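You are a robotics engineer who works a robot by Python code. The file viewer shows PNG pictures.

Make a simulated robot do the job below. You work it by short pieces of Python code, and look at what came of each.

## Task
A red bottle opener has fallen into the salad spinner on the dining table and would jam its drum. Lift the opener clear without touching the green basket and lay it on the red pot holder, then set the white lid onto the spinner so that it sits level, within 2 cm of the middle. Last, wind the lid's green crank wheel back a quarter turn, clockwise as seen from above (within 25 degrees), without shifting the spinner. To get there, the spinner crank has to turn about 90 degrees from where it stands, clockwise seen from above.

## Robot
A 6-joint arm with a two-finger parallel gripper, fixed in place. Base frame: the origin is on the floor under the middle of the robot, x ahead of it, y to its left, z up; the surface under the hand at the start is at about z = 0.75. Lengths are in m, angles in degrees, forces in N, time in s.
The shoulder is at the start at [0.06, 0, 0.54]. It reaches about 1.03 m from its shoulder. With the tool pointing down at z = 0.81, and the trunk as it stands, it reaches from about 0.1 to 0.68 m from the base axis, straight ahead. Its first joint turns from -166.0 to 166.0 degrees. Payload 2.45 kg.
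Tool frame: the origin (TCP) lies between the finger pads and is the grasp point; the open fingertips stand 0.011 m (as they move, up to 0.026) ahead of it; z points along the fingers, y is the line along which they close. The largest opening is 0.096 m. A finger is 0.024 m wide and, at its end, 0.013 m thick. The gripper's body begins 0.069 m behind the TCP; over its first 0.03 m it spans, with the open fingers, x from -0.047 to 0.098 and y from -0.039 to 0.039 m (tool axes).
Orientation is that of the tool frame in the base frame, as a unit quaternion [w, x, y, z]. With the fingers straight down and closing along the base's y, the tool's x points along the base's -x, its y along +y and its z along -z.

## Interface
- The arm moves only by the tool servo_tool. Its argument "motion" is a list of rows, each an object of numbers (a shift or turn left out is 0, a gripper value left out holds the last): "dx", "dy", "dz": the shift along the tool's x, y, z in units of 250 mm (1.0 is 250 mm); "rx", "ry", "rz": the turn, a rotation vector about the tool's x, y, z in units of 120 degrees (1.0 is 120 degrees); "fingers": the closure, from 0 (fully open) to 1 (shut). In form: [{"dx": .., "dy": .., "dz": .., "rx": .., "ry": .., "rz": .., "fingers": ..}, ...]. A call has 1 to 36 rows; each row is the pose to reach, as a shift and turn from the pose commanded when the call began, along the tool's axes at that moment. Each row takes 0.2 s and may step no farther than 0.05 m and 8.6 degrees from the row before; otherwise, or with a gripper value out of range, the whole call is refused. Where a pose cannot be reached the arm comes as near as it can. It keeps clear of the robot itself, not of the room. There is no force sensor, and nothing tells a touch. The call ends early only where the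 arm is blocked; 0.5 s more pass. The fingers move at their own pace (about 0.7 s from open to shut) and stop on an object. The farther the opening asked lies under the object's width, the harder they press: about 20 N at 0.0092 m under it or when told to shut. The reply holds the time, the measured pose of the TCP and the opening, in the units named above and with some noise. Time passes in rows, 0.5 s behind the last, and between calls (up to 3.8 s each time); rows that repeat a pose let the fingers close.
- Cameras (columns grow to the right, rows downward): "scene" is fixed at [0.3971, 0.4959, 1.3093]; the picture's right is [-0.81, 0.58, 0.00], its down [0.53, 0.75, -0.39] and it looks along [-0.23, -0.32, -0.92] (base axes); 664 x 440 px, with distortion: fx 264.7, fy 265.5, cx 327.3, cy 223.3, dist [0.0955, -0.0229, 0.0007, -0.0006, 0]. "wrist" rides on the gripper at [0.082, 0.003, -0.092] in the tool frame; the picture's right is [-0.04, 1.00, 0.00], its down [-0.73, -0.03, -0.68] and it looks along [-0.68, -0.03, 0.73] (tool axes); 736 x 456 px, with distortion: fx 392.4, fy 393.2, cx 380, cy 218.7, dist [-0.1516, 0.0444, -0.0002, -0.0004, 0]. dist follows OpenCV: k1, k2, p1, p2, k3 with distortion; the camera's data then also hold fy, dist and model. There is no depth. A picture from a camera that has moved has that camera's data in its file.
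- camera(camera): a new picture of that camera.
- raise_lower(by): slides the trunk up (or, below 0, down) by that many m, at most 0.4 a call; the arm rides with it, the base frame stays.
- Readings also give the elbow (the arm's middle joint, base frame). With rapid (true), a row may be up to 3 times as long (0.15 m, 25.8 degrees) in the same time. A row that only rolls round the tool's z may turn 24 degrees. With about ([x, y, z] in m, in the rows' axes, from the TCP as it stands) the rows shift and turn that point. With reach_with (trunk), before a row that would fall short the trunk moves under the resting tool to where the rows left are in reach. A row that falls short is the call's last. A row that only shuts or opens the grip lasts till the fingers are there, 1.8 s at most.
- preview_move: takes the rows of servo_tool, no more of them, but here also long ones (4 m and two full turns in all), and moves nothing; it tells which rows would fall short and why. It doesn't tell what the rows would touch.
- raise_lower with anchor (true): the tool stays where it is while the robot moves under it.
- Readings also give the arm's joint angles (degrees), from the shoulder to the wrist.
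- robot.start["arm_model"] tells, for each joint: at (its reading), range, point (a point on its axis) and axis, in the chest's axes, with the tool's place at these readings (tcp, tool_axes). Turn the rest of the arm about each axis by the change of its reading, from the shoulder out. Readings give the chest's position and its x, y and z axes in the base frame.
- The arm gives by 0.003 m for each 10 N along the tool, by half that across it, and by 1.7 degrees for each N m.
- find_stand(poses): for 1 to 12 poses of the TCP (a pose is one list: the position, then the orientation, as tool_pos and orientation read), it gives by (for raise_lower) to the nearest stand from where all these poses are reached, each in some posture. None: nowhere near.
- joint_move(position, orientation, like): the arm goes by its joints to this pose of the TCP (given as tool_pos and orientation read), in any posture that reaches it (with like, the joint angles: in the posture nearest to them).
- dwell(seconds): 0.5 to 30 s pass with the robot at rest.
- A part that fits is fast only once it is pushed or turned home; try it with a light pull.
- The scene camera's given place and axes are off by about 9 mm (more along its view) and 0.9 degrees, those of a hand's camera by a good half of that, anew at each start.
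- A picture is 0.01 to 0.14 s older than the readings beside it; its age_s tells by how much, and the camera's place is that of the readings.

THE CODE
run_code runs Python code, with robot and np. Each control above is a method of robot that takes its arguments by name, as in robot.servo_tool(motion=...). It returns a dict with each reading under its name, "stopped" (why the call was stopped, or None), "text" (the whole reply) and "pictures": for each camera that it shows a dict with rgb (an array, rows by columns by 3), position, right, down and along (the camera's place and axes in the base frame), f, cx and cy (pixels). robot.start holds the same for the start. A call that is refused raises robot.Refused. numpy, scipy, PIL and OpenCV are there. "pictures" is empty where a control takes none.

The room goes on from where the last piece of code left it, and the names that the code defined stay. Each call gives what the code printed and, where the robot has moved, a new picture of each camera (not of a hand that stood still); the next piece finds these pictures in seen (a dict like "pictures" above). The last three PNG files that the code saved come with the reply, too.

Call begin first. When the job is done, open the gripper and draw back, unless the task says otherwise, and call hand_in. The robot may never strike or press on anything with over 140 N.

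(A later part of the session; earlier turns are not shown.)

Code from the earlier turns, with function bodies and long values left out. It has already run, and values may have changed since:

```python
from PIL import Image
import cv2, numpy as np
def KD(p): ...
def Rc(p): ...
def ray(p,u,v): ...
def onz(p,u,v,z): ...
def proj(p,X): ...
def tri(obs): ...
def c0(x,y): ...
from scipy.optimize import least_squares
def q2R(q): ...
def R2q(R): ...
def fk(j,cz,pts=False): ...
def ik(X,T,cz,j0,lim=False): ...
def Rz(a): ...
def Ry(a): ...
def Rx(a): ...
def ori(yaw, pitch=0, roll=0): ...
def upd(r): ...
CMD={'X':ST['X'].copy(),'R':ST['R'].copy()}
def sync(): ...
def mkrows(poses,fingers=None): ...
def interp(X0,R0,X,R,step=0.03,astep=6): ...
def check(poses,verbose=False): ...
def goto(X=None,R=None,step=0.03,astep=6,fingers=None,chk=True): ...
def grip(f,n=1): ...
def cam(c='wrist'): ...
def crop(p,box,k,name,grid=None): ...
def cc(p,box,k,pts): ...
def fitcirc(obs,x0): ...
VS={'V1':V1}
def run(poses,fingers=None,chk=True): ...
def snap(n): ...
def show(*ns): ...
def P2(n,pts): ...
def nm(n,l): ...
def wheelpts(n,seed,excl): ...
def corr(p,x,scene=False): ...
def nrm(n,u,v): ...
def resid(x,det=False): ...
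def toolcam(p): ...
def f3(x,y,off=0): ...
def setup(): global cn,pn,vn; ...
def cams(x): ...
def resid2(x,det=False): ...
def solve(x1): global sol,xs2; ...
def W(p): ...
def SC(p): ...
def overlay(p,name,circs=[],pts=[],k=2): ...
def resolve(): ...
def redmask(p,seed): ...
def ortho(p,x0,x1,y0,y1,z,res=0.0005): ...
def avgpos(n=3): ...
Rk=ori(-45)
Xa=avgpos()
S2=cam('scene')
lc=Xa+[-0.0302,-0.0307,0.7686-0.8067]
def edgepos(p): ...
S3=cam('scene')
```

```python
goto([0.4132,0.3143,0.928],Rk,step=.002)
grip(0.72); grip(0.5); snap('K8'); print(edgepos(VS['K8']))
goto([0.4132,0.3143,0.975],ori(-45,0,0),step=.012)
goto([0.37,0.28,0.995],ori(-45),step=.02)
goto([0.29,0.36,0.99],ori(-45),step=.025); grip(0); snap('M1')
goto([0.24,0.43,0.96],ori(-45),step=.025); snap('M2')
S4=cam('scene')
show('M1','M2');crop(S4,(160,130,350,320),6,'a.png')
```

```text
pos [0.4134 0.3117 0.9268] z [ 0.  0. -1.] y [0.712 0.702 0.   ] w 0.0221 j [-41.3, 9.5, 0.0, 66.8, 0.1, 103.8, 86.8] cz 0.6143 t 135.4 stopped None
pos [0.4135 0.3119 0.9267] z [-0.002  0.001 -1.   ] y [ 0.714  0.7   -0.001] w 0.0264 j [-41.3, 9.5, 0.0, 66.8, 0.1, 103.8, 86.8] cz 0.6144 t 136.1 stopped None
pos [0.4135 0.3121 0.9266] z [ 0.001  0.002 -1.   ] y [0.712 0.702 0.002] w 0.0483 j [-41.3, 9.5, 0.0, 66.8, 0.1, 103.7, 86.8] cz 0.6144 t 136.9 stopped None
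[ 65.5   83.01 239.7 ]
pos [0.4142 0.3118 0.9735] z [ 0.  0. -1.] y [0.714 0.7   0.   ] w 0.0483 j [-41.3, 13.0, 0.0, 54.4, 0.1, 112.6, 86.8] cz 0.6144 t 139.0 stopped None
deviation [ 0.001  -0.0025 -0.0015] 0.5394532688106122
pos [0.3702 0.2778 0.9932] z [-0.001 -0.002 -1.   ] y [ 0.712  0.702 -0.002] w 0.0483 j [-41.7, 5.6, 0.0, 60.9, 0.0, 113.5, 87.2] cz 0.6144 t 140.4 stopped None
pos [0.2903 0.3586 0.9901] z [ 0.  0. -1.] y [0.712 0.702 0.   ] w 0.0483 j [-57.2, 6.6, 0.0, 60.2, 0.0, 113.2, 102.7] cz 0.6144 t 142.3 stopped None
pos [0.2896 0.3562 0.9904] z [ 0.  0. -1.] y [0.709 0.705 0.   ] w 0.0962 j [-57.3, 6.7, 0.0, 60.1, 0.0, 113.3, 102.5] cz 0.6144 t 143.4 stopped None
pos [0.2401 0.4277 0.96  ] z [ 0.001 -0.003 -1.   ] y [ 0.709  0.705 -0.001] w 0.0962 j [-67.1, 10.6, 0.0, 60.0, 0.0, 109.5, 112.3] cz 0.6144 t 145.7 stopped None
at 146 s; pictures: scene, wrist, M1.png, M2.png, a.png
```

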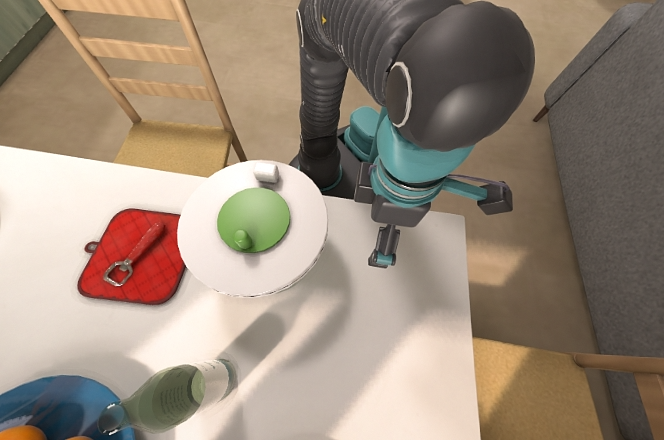

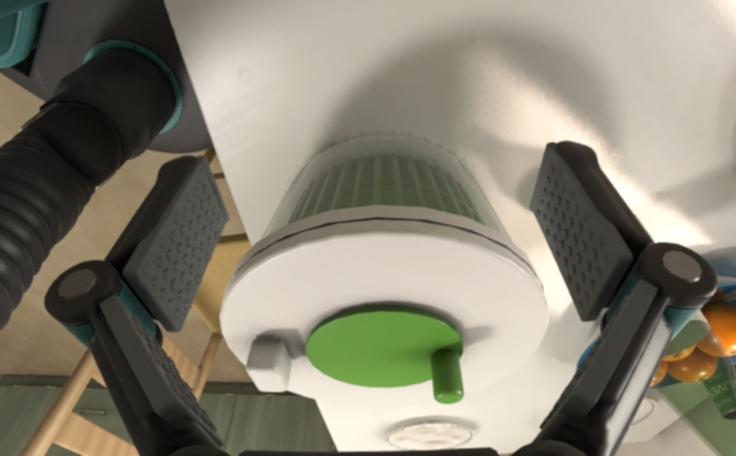

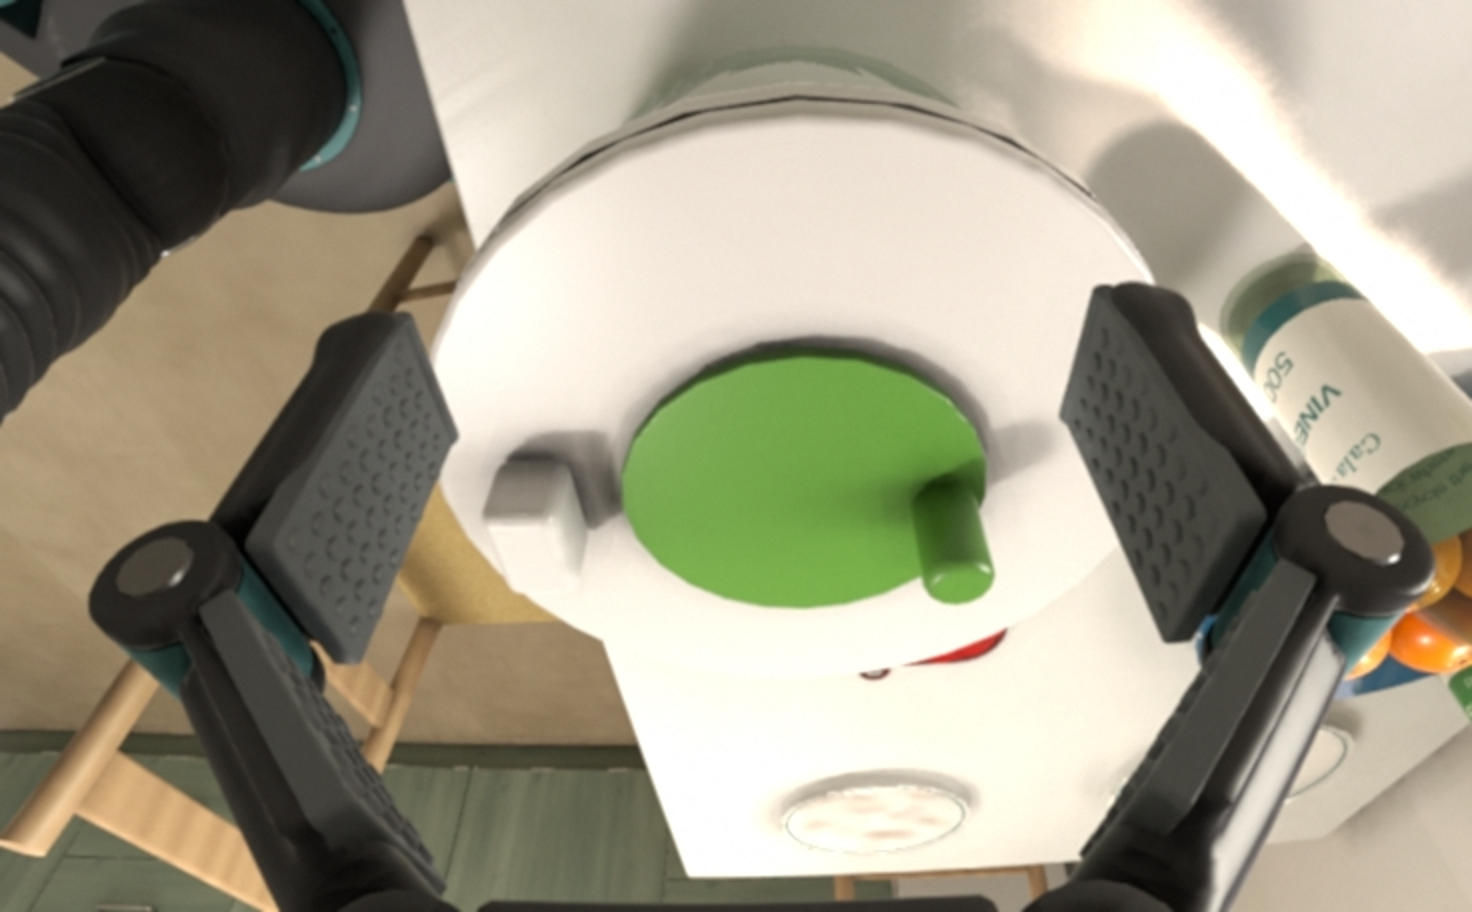

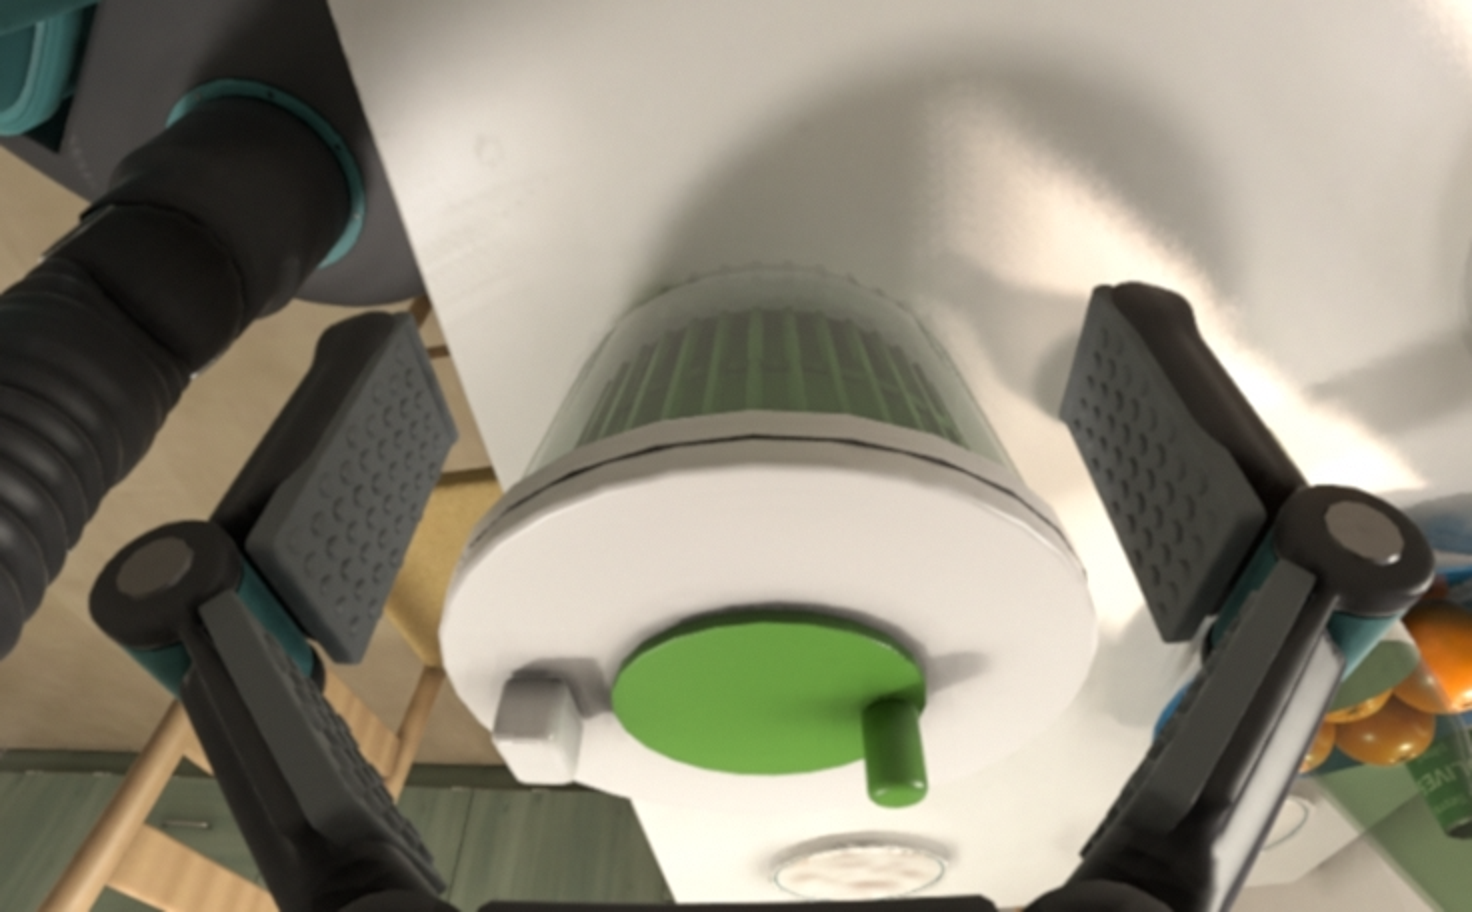

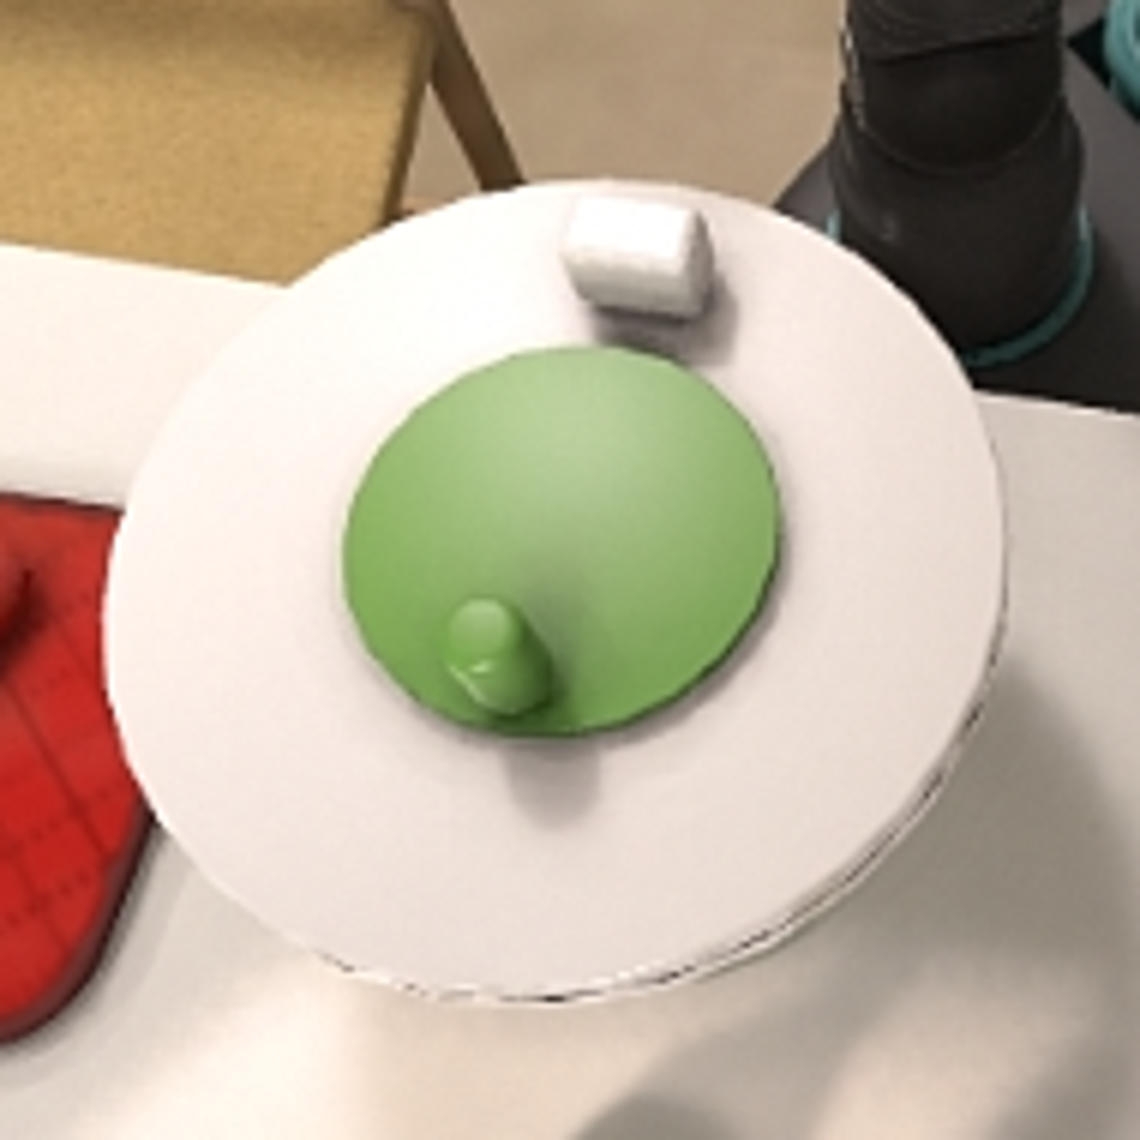

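```python
def fit3(obs,x0,r=None):
    data=[(p,ray(p,u,v)) for p,u,v in obs]
    def f(x):
        n=np.array([x[3],x[4],1]);n/=np.linalg.norm(n);e=[]
        for p,(o,d) in data:
            X=o+d*((x[:3]-o)@n)/(d@n);a=X-x[:3];a/=np.linalg.norm(a);Xc=x[:3]+a*(r or x[5]);t=np.cross(n,a)
            nn=np.cross(Xc-o,t);nn/=np.linalg.norm(nn);e.append(nn@d*p['f'])
        return e
    s_=least_squares(f,x0 if r is None else x0[:5],loss='soft_l1',x_scale=.01);return s_.x,np.degrees(np.hypot(*s_.x[3:5])).round(2),np.std(s_.fun).round(2)
M1,M2,S4c=W(VS['M1']),W(VS['M2']),SC(S4)
def o2(p,pts): return [(p,(x+.5)/2-.5,(y+.5)/2-.5) for x,y in pts]
bb=(160,130)
wh=o2(M1,[(623,490),(650,415),(720,372),(810,357),(900,374),(960,412),(985,470),(880,592),(800,606),(710,590),(650,550)])+o2(M2,[(612,695),(650,648),(720,626),(790,622),(860,637),(910,665),(830,764),(765,773),(690,762),(635,732)])+cc(S4c,bb,6,[(343,560),(375,445),(460,375),(570,347),(690,370),(760,445),(777,530),(740,625),(660,700),(570,730),(390,665)])
ld=o2(M1,[(436,360),(500,235),(620,150),(800,114),(980,140),(1100,215),(470,530),(600,638),(900,668),(1050,600)])+o2(M2,[(441,635),(480,550),(600,485),(760,464),(920,485),(1040,550),(1097,640),(620,795),(470,710),(1060,720)])+cc(S4c,bb,6,[(104,640),(130,490),(270,300),(420,212),(600,180),(780,212),(900,290),(990,450),(160,830),(300,950)])
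print('wheel',fit3(wh,[.383,.283,.897,0,0,.06]));print('lid',fit3(ld,[.383,.283,.889,0,0,.1245]))
kn=tri(o2(M1,[(960,580)])+o2(M2,[(899,794)])+cc(S4c,bb,6,[(482,635)]));print('knob',kn)
bl=tri(o2(M1,[(533,555)])+o2(M2,[(535,762)])+cc(S4c,bb,6,[(630,228)]));print('block',bl)
overlay(M2,'a.png',[[.383,.2836,.749,.098],xs2[20:24],xs2[16:20]])
```

```text
wheel (array([ 0.3839,  0.2802,  0.8972, -0.0069, -0.0149,  0.0594]), np.float64(0.94), np.float64(0.63))
lid (array([ 0.3833,  0.2804,  0.8908, -0.0183, -0.0059,  0.1239]), np.float64(1.1), np.float64(1.28))
knob (array([0.4147, 0.3131, 0.9329]), [array([-0.5,  0.5]), array([-0.2,  0.1]), array([0.1, 0.4])])
block (array([0.3214, 0.2203, 0.9189]), [array([-2.2,  0.6]), array([0.6, 0.2]), array([-0. ,  0.6])])
at 146 s; pictures: a.png
```

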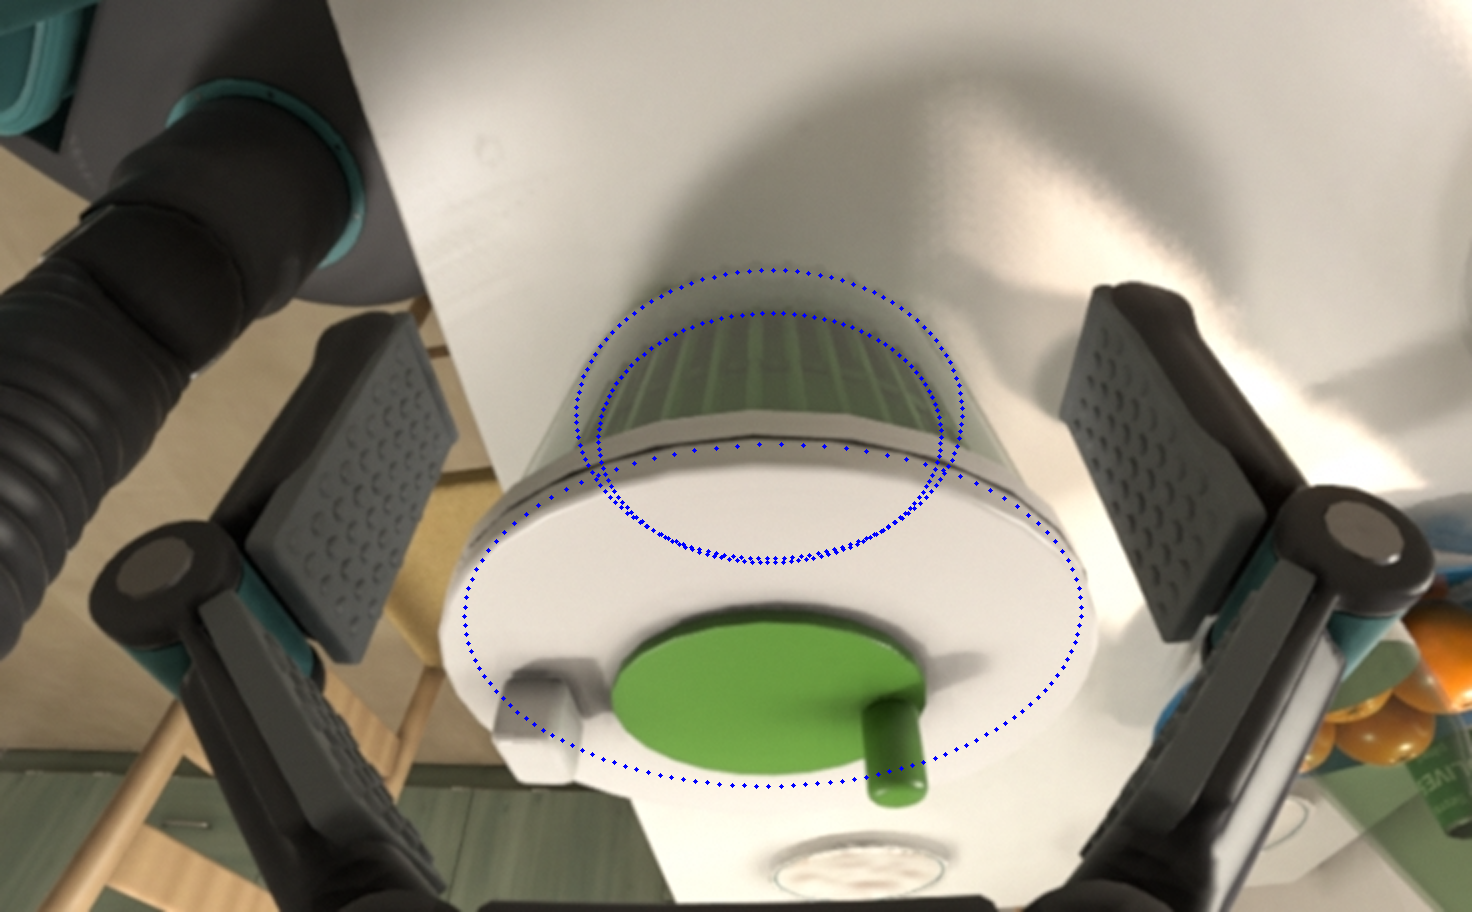

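```python
CMD['X']=avgpos()
goto([0.30,0.35,0.988],ori(-10),step=.025)
goto([0.37,0.28,0.988],ori(46.3),step=.025); grip(0.55); snap('N0')
goto([0.4147,0.3131,0.975],ori(46.3),step=.015)
CMD['X']=avgpos();print(CMD['X']); snap('N1')
overlay(W(VS['N1']),'N1.png',[[.3836,.2806,.8972,.0594],[.3836,.2806,.8908,.124]],[[0.4147,0.3131,0.9329],[0.4147,0.3131,0.899]])
overlay(W(VS['N0']),'N0.png',[[.3836,.2806,.8972,.0594],[.3836,.2806,.8908,.124]],[[0.4147,0.3131,0.9329],[0.4147,0.3131,0.899]])
```

```text
pos [0.3014 0.3503 0.9866] z [-0.004  0.004 -1.   ] y [0.177 0.984 0.004] w 0.0962 j [-55.2, 6.3, 0.0, 61.1, 0.4, 112.6, 65.5] cz 0.6144 t 149.8 stopped None
pos [0.3722 0.2801 0.987 ] z [-0.002  0.006 -1.   ] y [-0.721  0.693  0.006] w 0.0962 j [-41.7, 5.2, 0.0, 62.6, 0.4, 112.2, -4.3] cz 0.6144 t 152.5 stopped None
pos [0.3717 0.2799 0.9874] z [-0.002  0.006 -1.   ] y [-0.721  0.693  0.006] w 0.0433 j [-41.8, 5.1, 0.0, 62.6, 0.4, 112.2, -4.3] cz 0.6144 t 153.5 stopped None
pos [0.4135 0.3129 0.974 ] z [-0.002  0.006 -1.   ] y [-0.721  0.693  0.006] w 0.0433 j [-41.3, 13.2, 0.0, 54.0, 0.4, 112.7, -4.8] cz 0.6144 t 155.7 stopped None
[0.4135 0.3129 0.9739]
at 158 s; pictures: scene, wrist, N1.png, N0.png
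```

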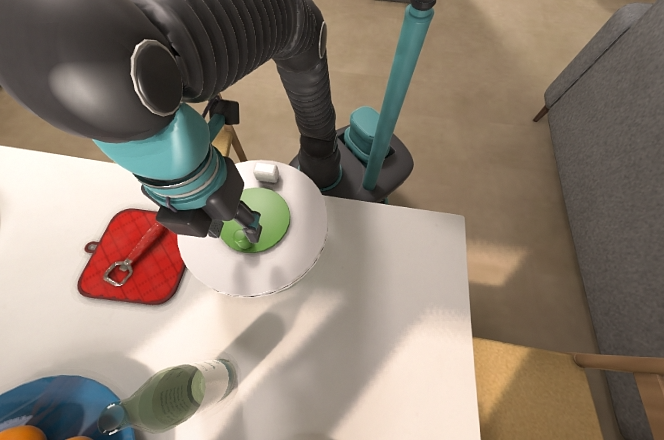

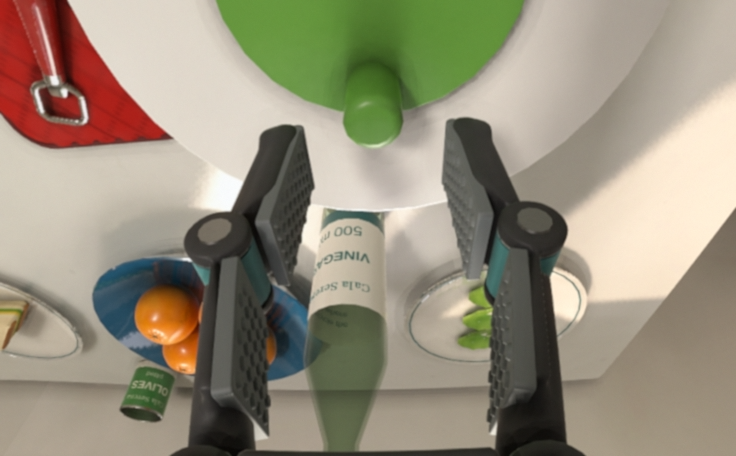

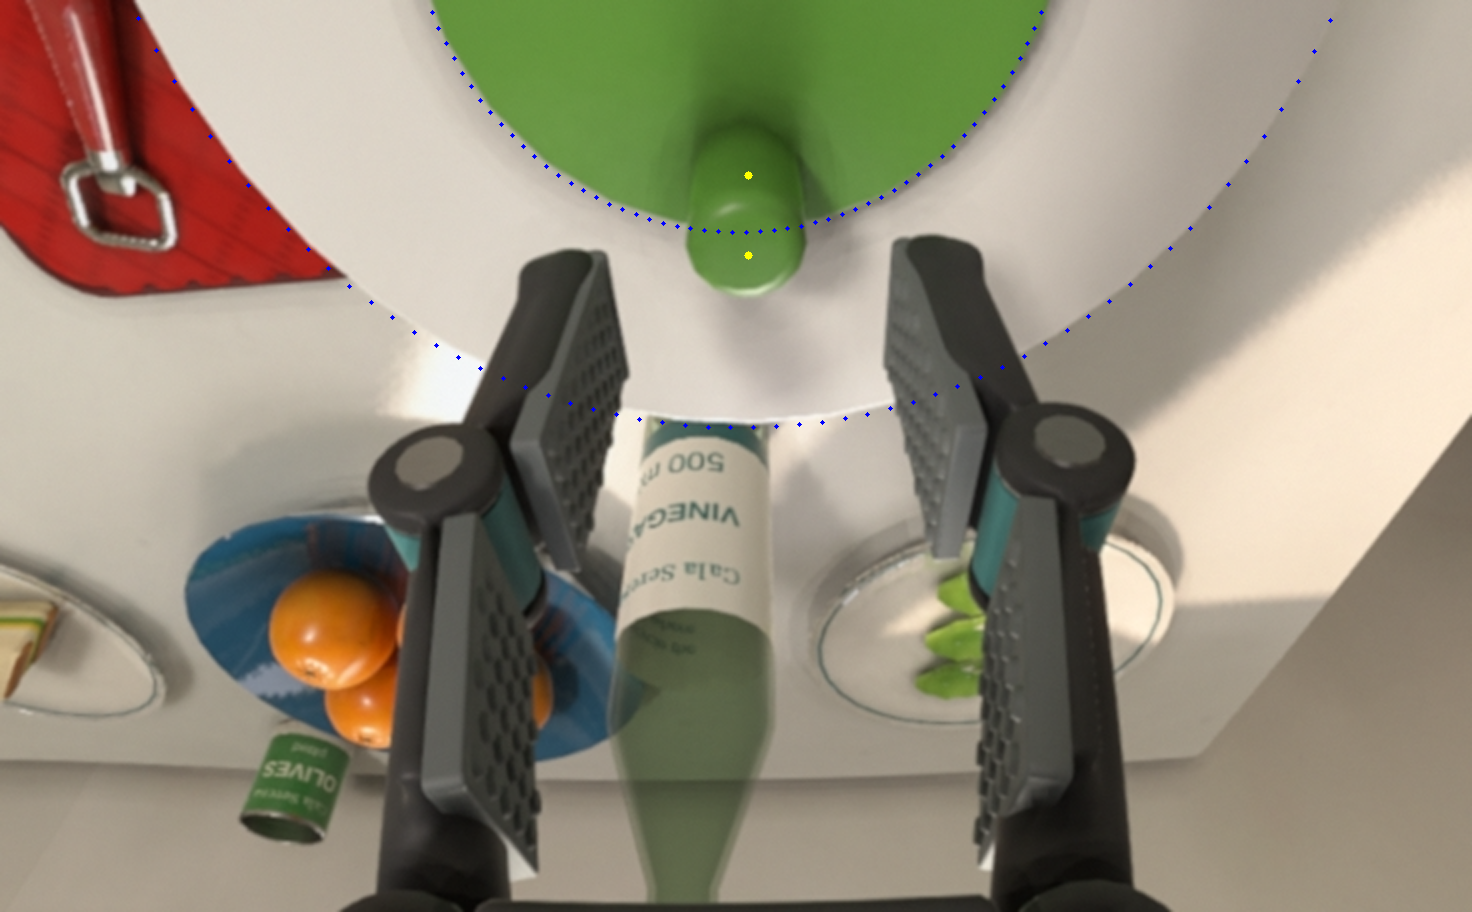

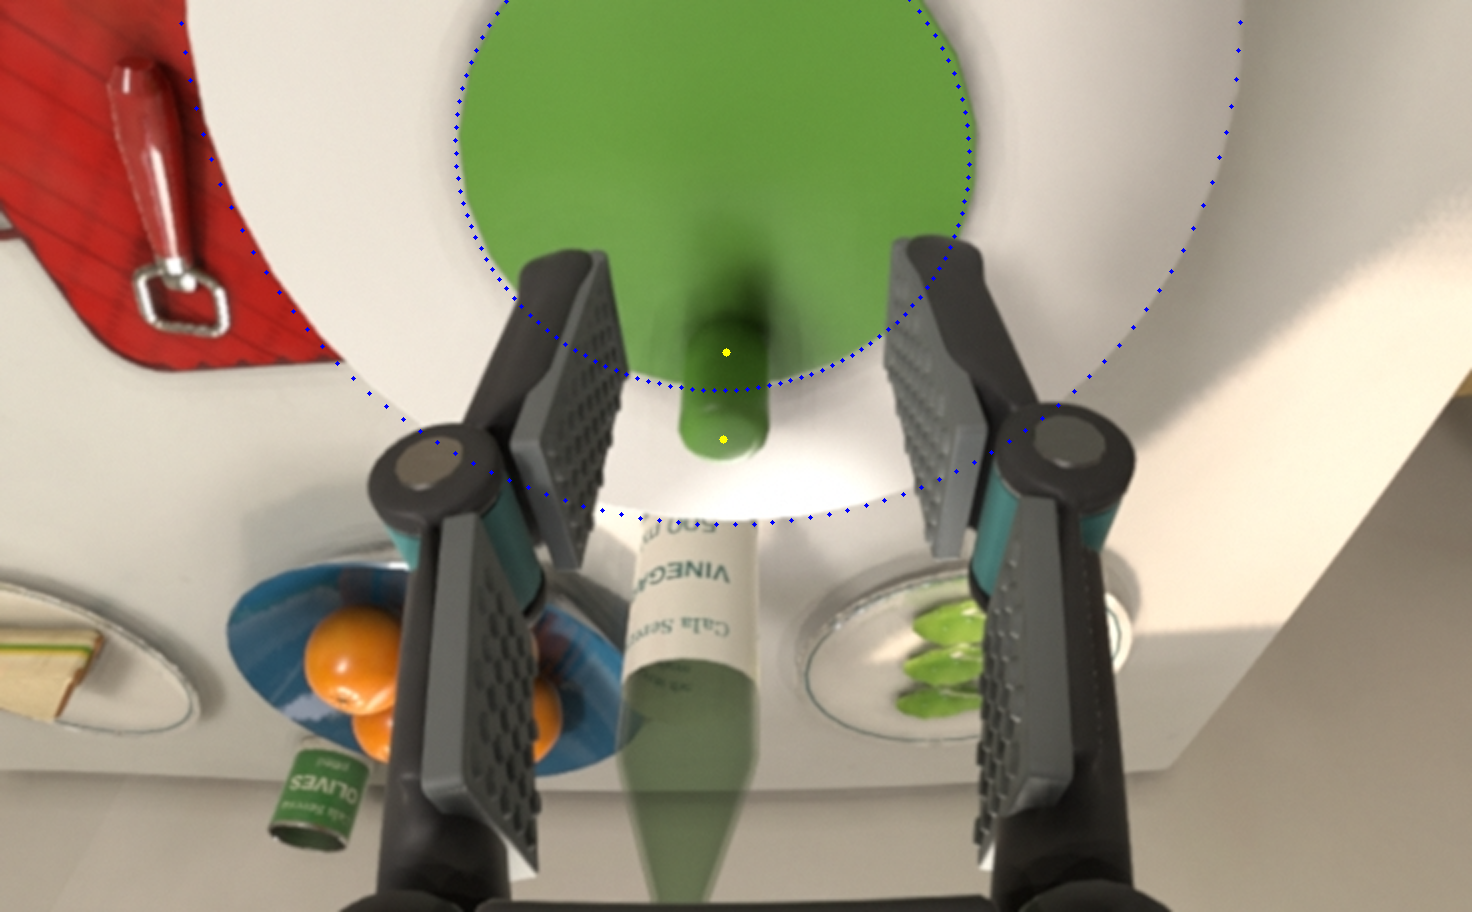

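```python
Cc=np.array([0.3832,0.2802]);rk=0.045;zk=0.932
def kp(a): return np.r_[Cc+rk*np.array([np.cos(np.radians(a)),np.sin(np.radians(a))]),zk],ori(a)
goto(*kp(46.3),step=.008); grip(0.71); snap('N2'); S5=cam('scene')
run([kp(a) for a in np.arange(45.3,15,-2.5)]); snap('N3'); S6=cam('scene')
show('N2','N3')
Image.fromarray(np.hstack([S5['rgb'][130:320,160:350],S6['rgb'][130:320,160:350]])).resize((1900,950),Image.BICUBIC).save('a.png')
```

```text
pos [0.4162 0.3139 0.9329] z [-0.002  0.006 -1.   ] y [-0.721  0.693  0.006] w 0.0433 j [-41.2, 10.0, 0.0, 65.2, 0.4, 104.7, -5.0] cz 0.6144 t 159.6 stopped None
pos [0.4162 0.3141 0.9328] z [-0.002  0.006 -1.   ] y [-0.721  0.693  0.006] w 0.028 j [-41.2, 10.1, 0.0, 65.2, 0.4, 104.6, -4.9] cz 0.6144 t 160.4 stopped None
pos [0.4283 0.2923 0.9324] z [-0.001  0.006 -1.   ] y [-0.26   0.966  0.006] w 0.028 j [-38.1, 9.5, 0.0, 66.0, 0.4, 104.3, 23.1] cz 0.6144 t 164.0 stopped None
at 165 s; pictures: scene, wrist, N2.png, N3.png, a.png
```

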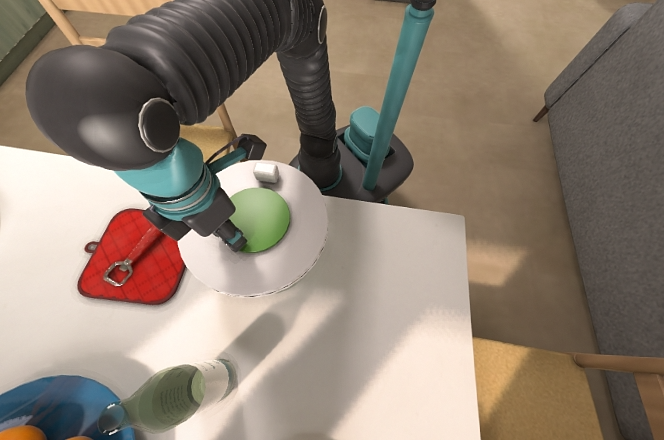

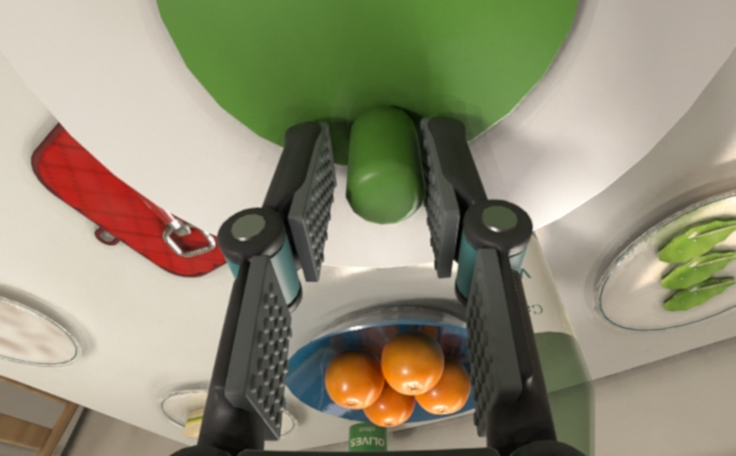

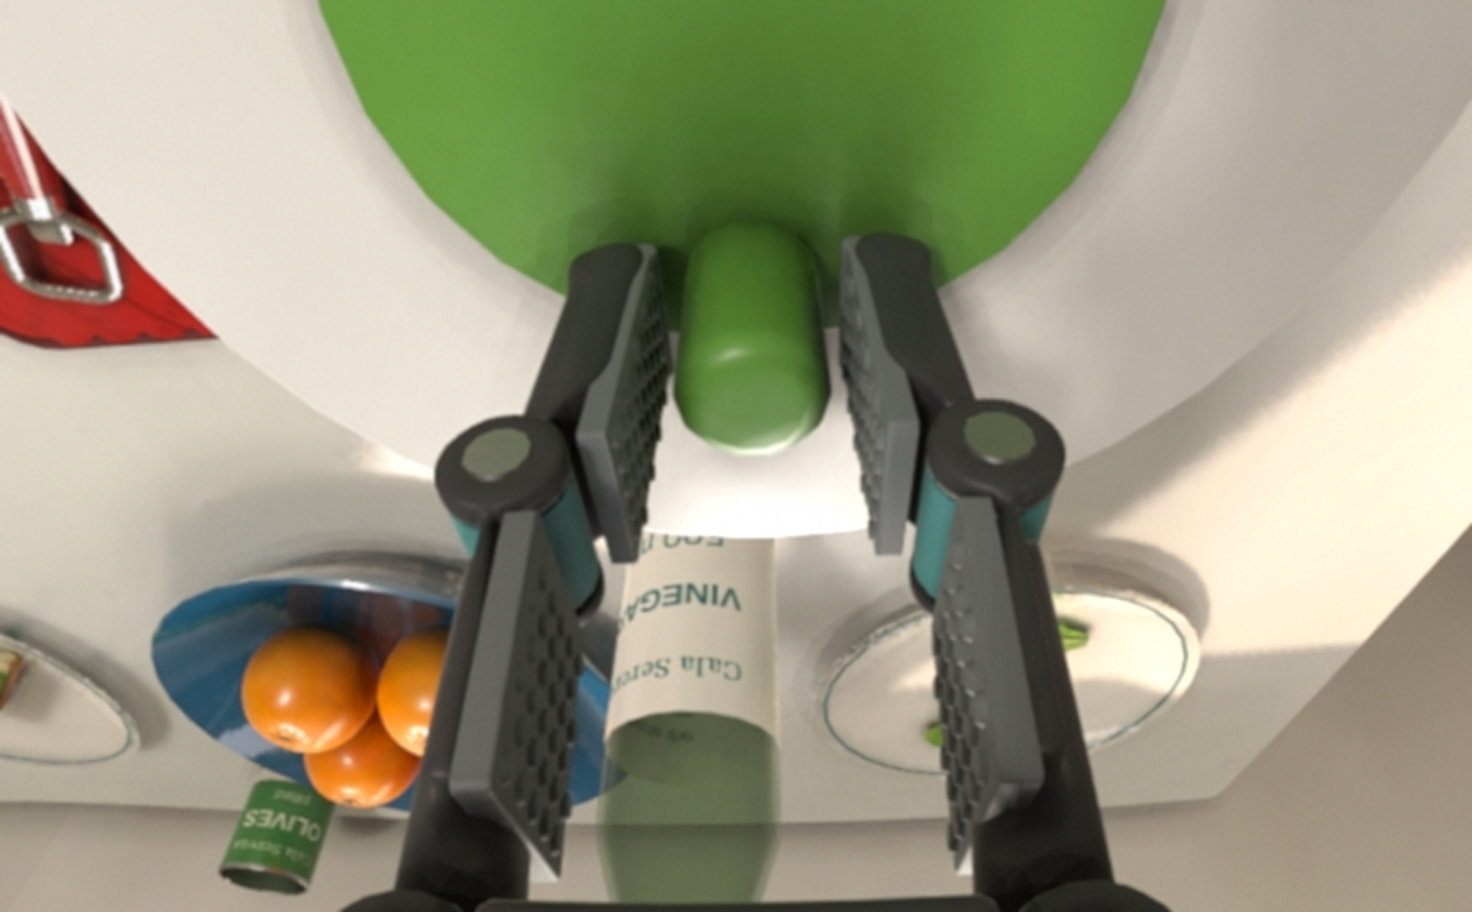

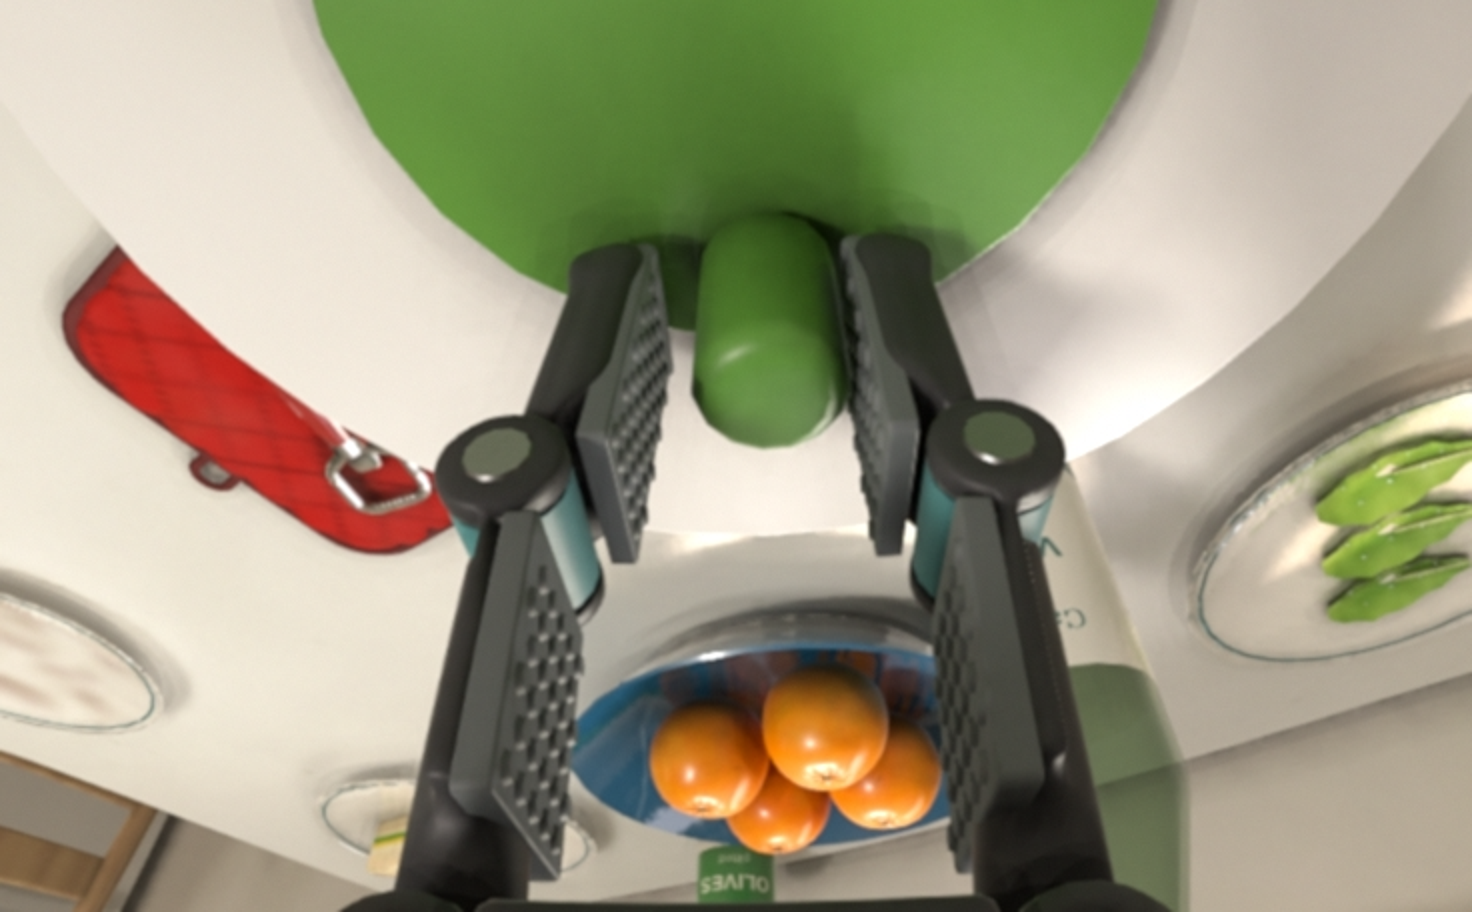

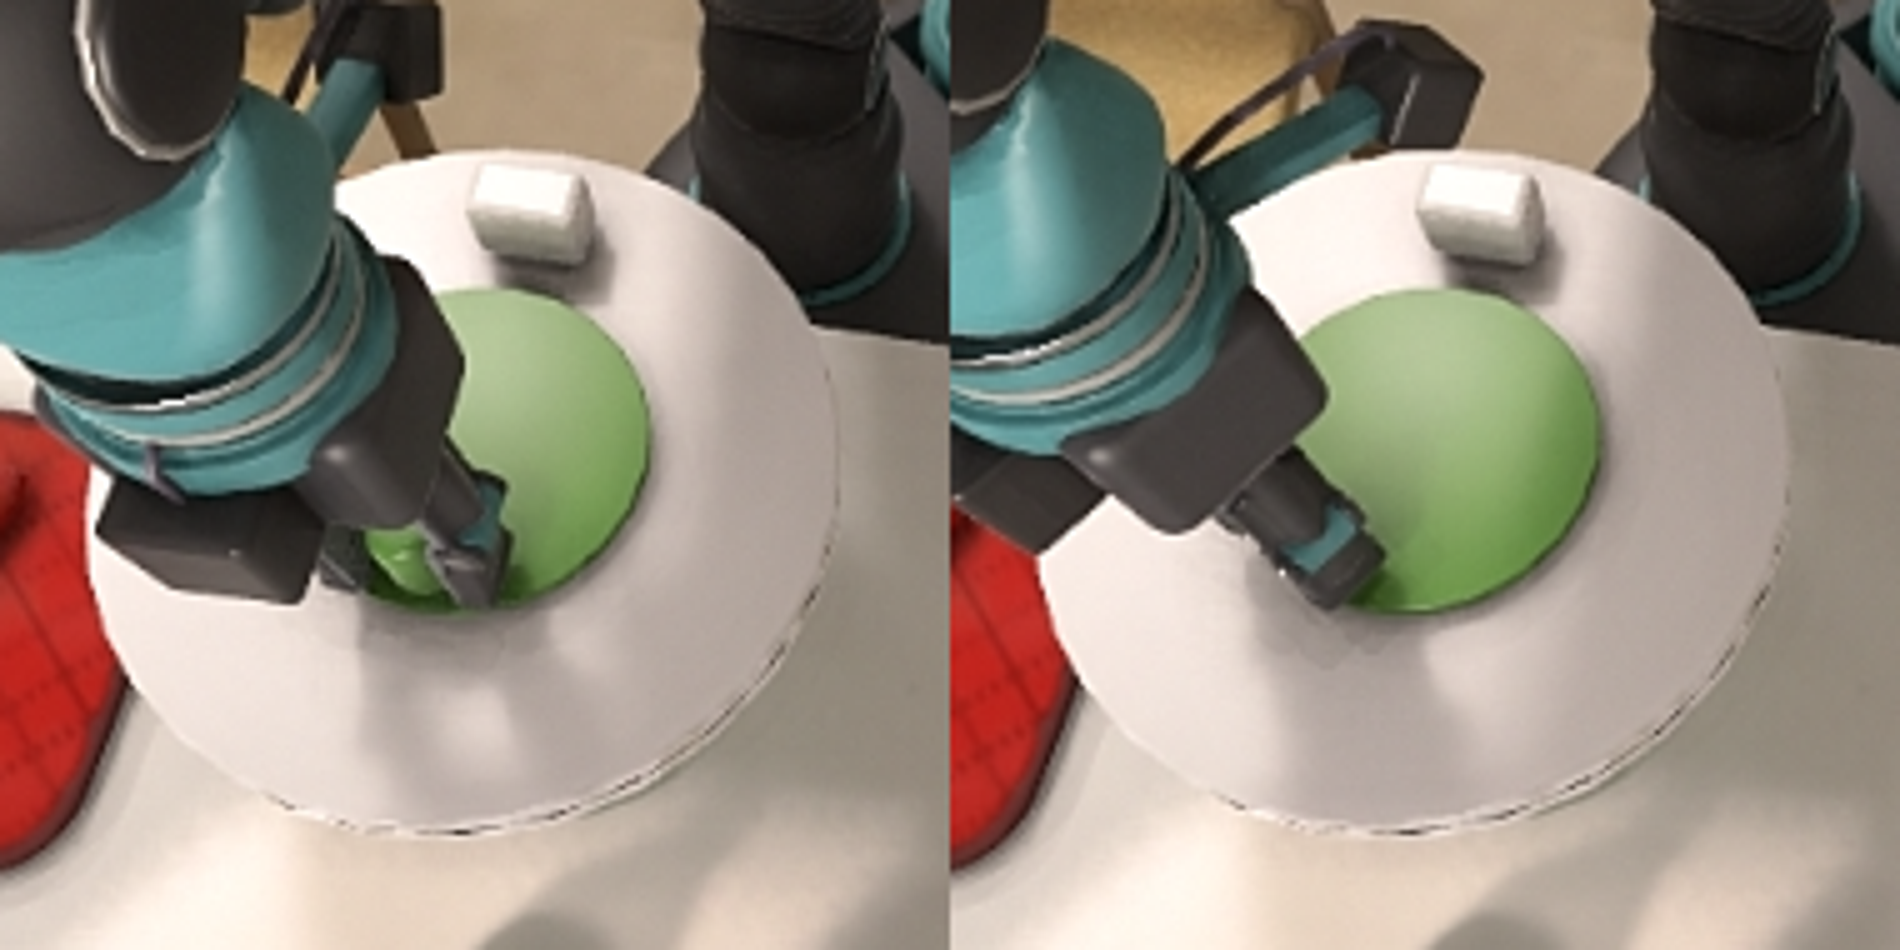

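```python
run([kp(a) for a in np.r_[np.arange(14,-46,-2.5),-47,-48,-48.5]]); snap('N4')
grip(0.5); snap('N5')
goto(CMD['X']+[0,0,0.048],step=.01)
goto([0.36,0.27,0.995],ori(-45),step=.02)
goto([0.29,0.36,0.99],ori(-45),step=.025); grip(0); snap('M3')
goto([0.24,0.43,0.96],ori(-45),step=.025); snap('M4')
S7=cam('scene')
show('N4','M3');crop(S7,(160,130,350,320),6,'a.png')
```

```text
pos [0.4139 0.248  0.9317] z [ 0.001  0.006 -1.   ] y [0.748 0.664 0.005] w 0.028 j [-34.7, 3.5, 0.0, 73.5, 0.2, 102.8, 83.4] cz 0.6144 t 170.3 stopped None
pos [0.414  0.2482 0.9315] z [ 0.001  0.006 -1.   ] y [0.748 0.664 0.005] w 0.0482 j [-34.7, 3.5, 0.0, 73.4, 0.2, 102.8, 83.3] cz 0.6144 t 171.6 stopped None
pos [0.416  0.2451 0.9809] z [ 0.001  0.006 -1.   ] y [0.748 0.664 0.005] w 0.0482 j [-34.6, 6.7, 0.0, 61.6, 0.2, 111.4, 83.3] cz 0.6144 t 173.8 stopped None
deviation [ 0.003  -0.0014  0.0009] 0.3725340355761111
pos [0.3629 0.2704 0.9954] z [ 0.003  0.001 -1.   ] y [0.711 0.704 0.003] w 0.0482 j [-41.8, 4.0, 0.0, 62.4, 0.0, 113.4, 87.1] cz 0.6144 t 175.2 stopped None
pos [0.2914 0.3616 0.9897] z [ 0.003  0.003 -1.   ] y [0.712 0.702 0.004] w 0.0482 j [-57.4, 7.2, 0.0, 59.3, 0.0, 113.3, 102.8] cz 0.6144 t 176.9 stopped None
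pos [0.2911 0.3599 0.9906] z [ 0.003  0.003 -1.   ] y [0.712 0.702 0.004] w 0.0955 j [-57.3, 7.0, 0.0, 59.5, 0.0, 113.2, 102.7] cz 0.6144 t 178.1 stopped None
pos [0.2408 0.4306 0.9608] z [ 0.003  0.003 -1.   ] y [0.711 0.704 0.004] w 0.0955 j [-67.3, 11.0, 0.0, 59.2, -0.1, 109.6, 112.6] cz 0.6144 t 180.2 stopped None
at 181 s; pictures: scene, wrist, N4.png, M3.png, a.png
```

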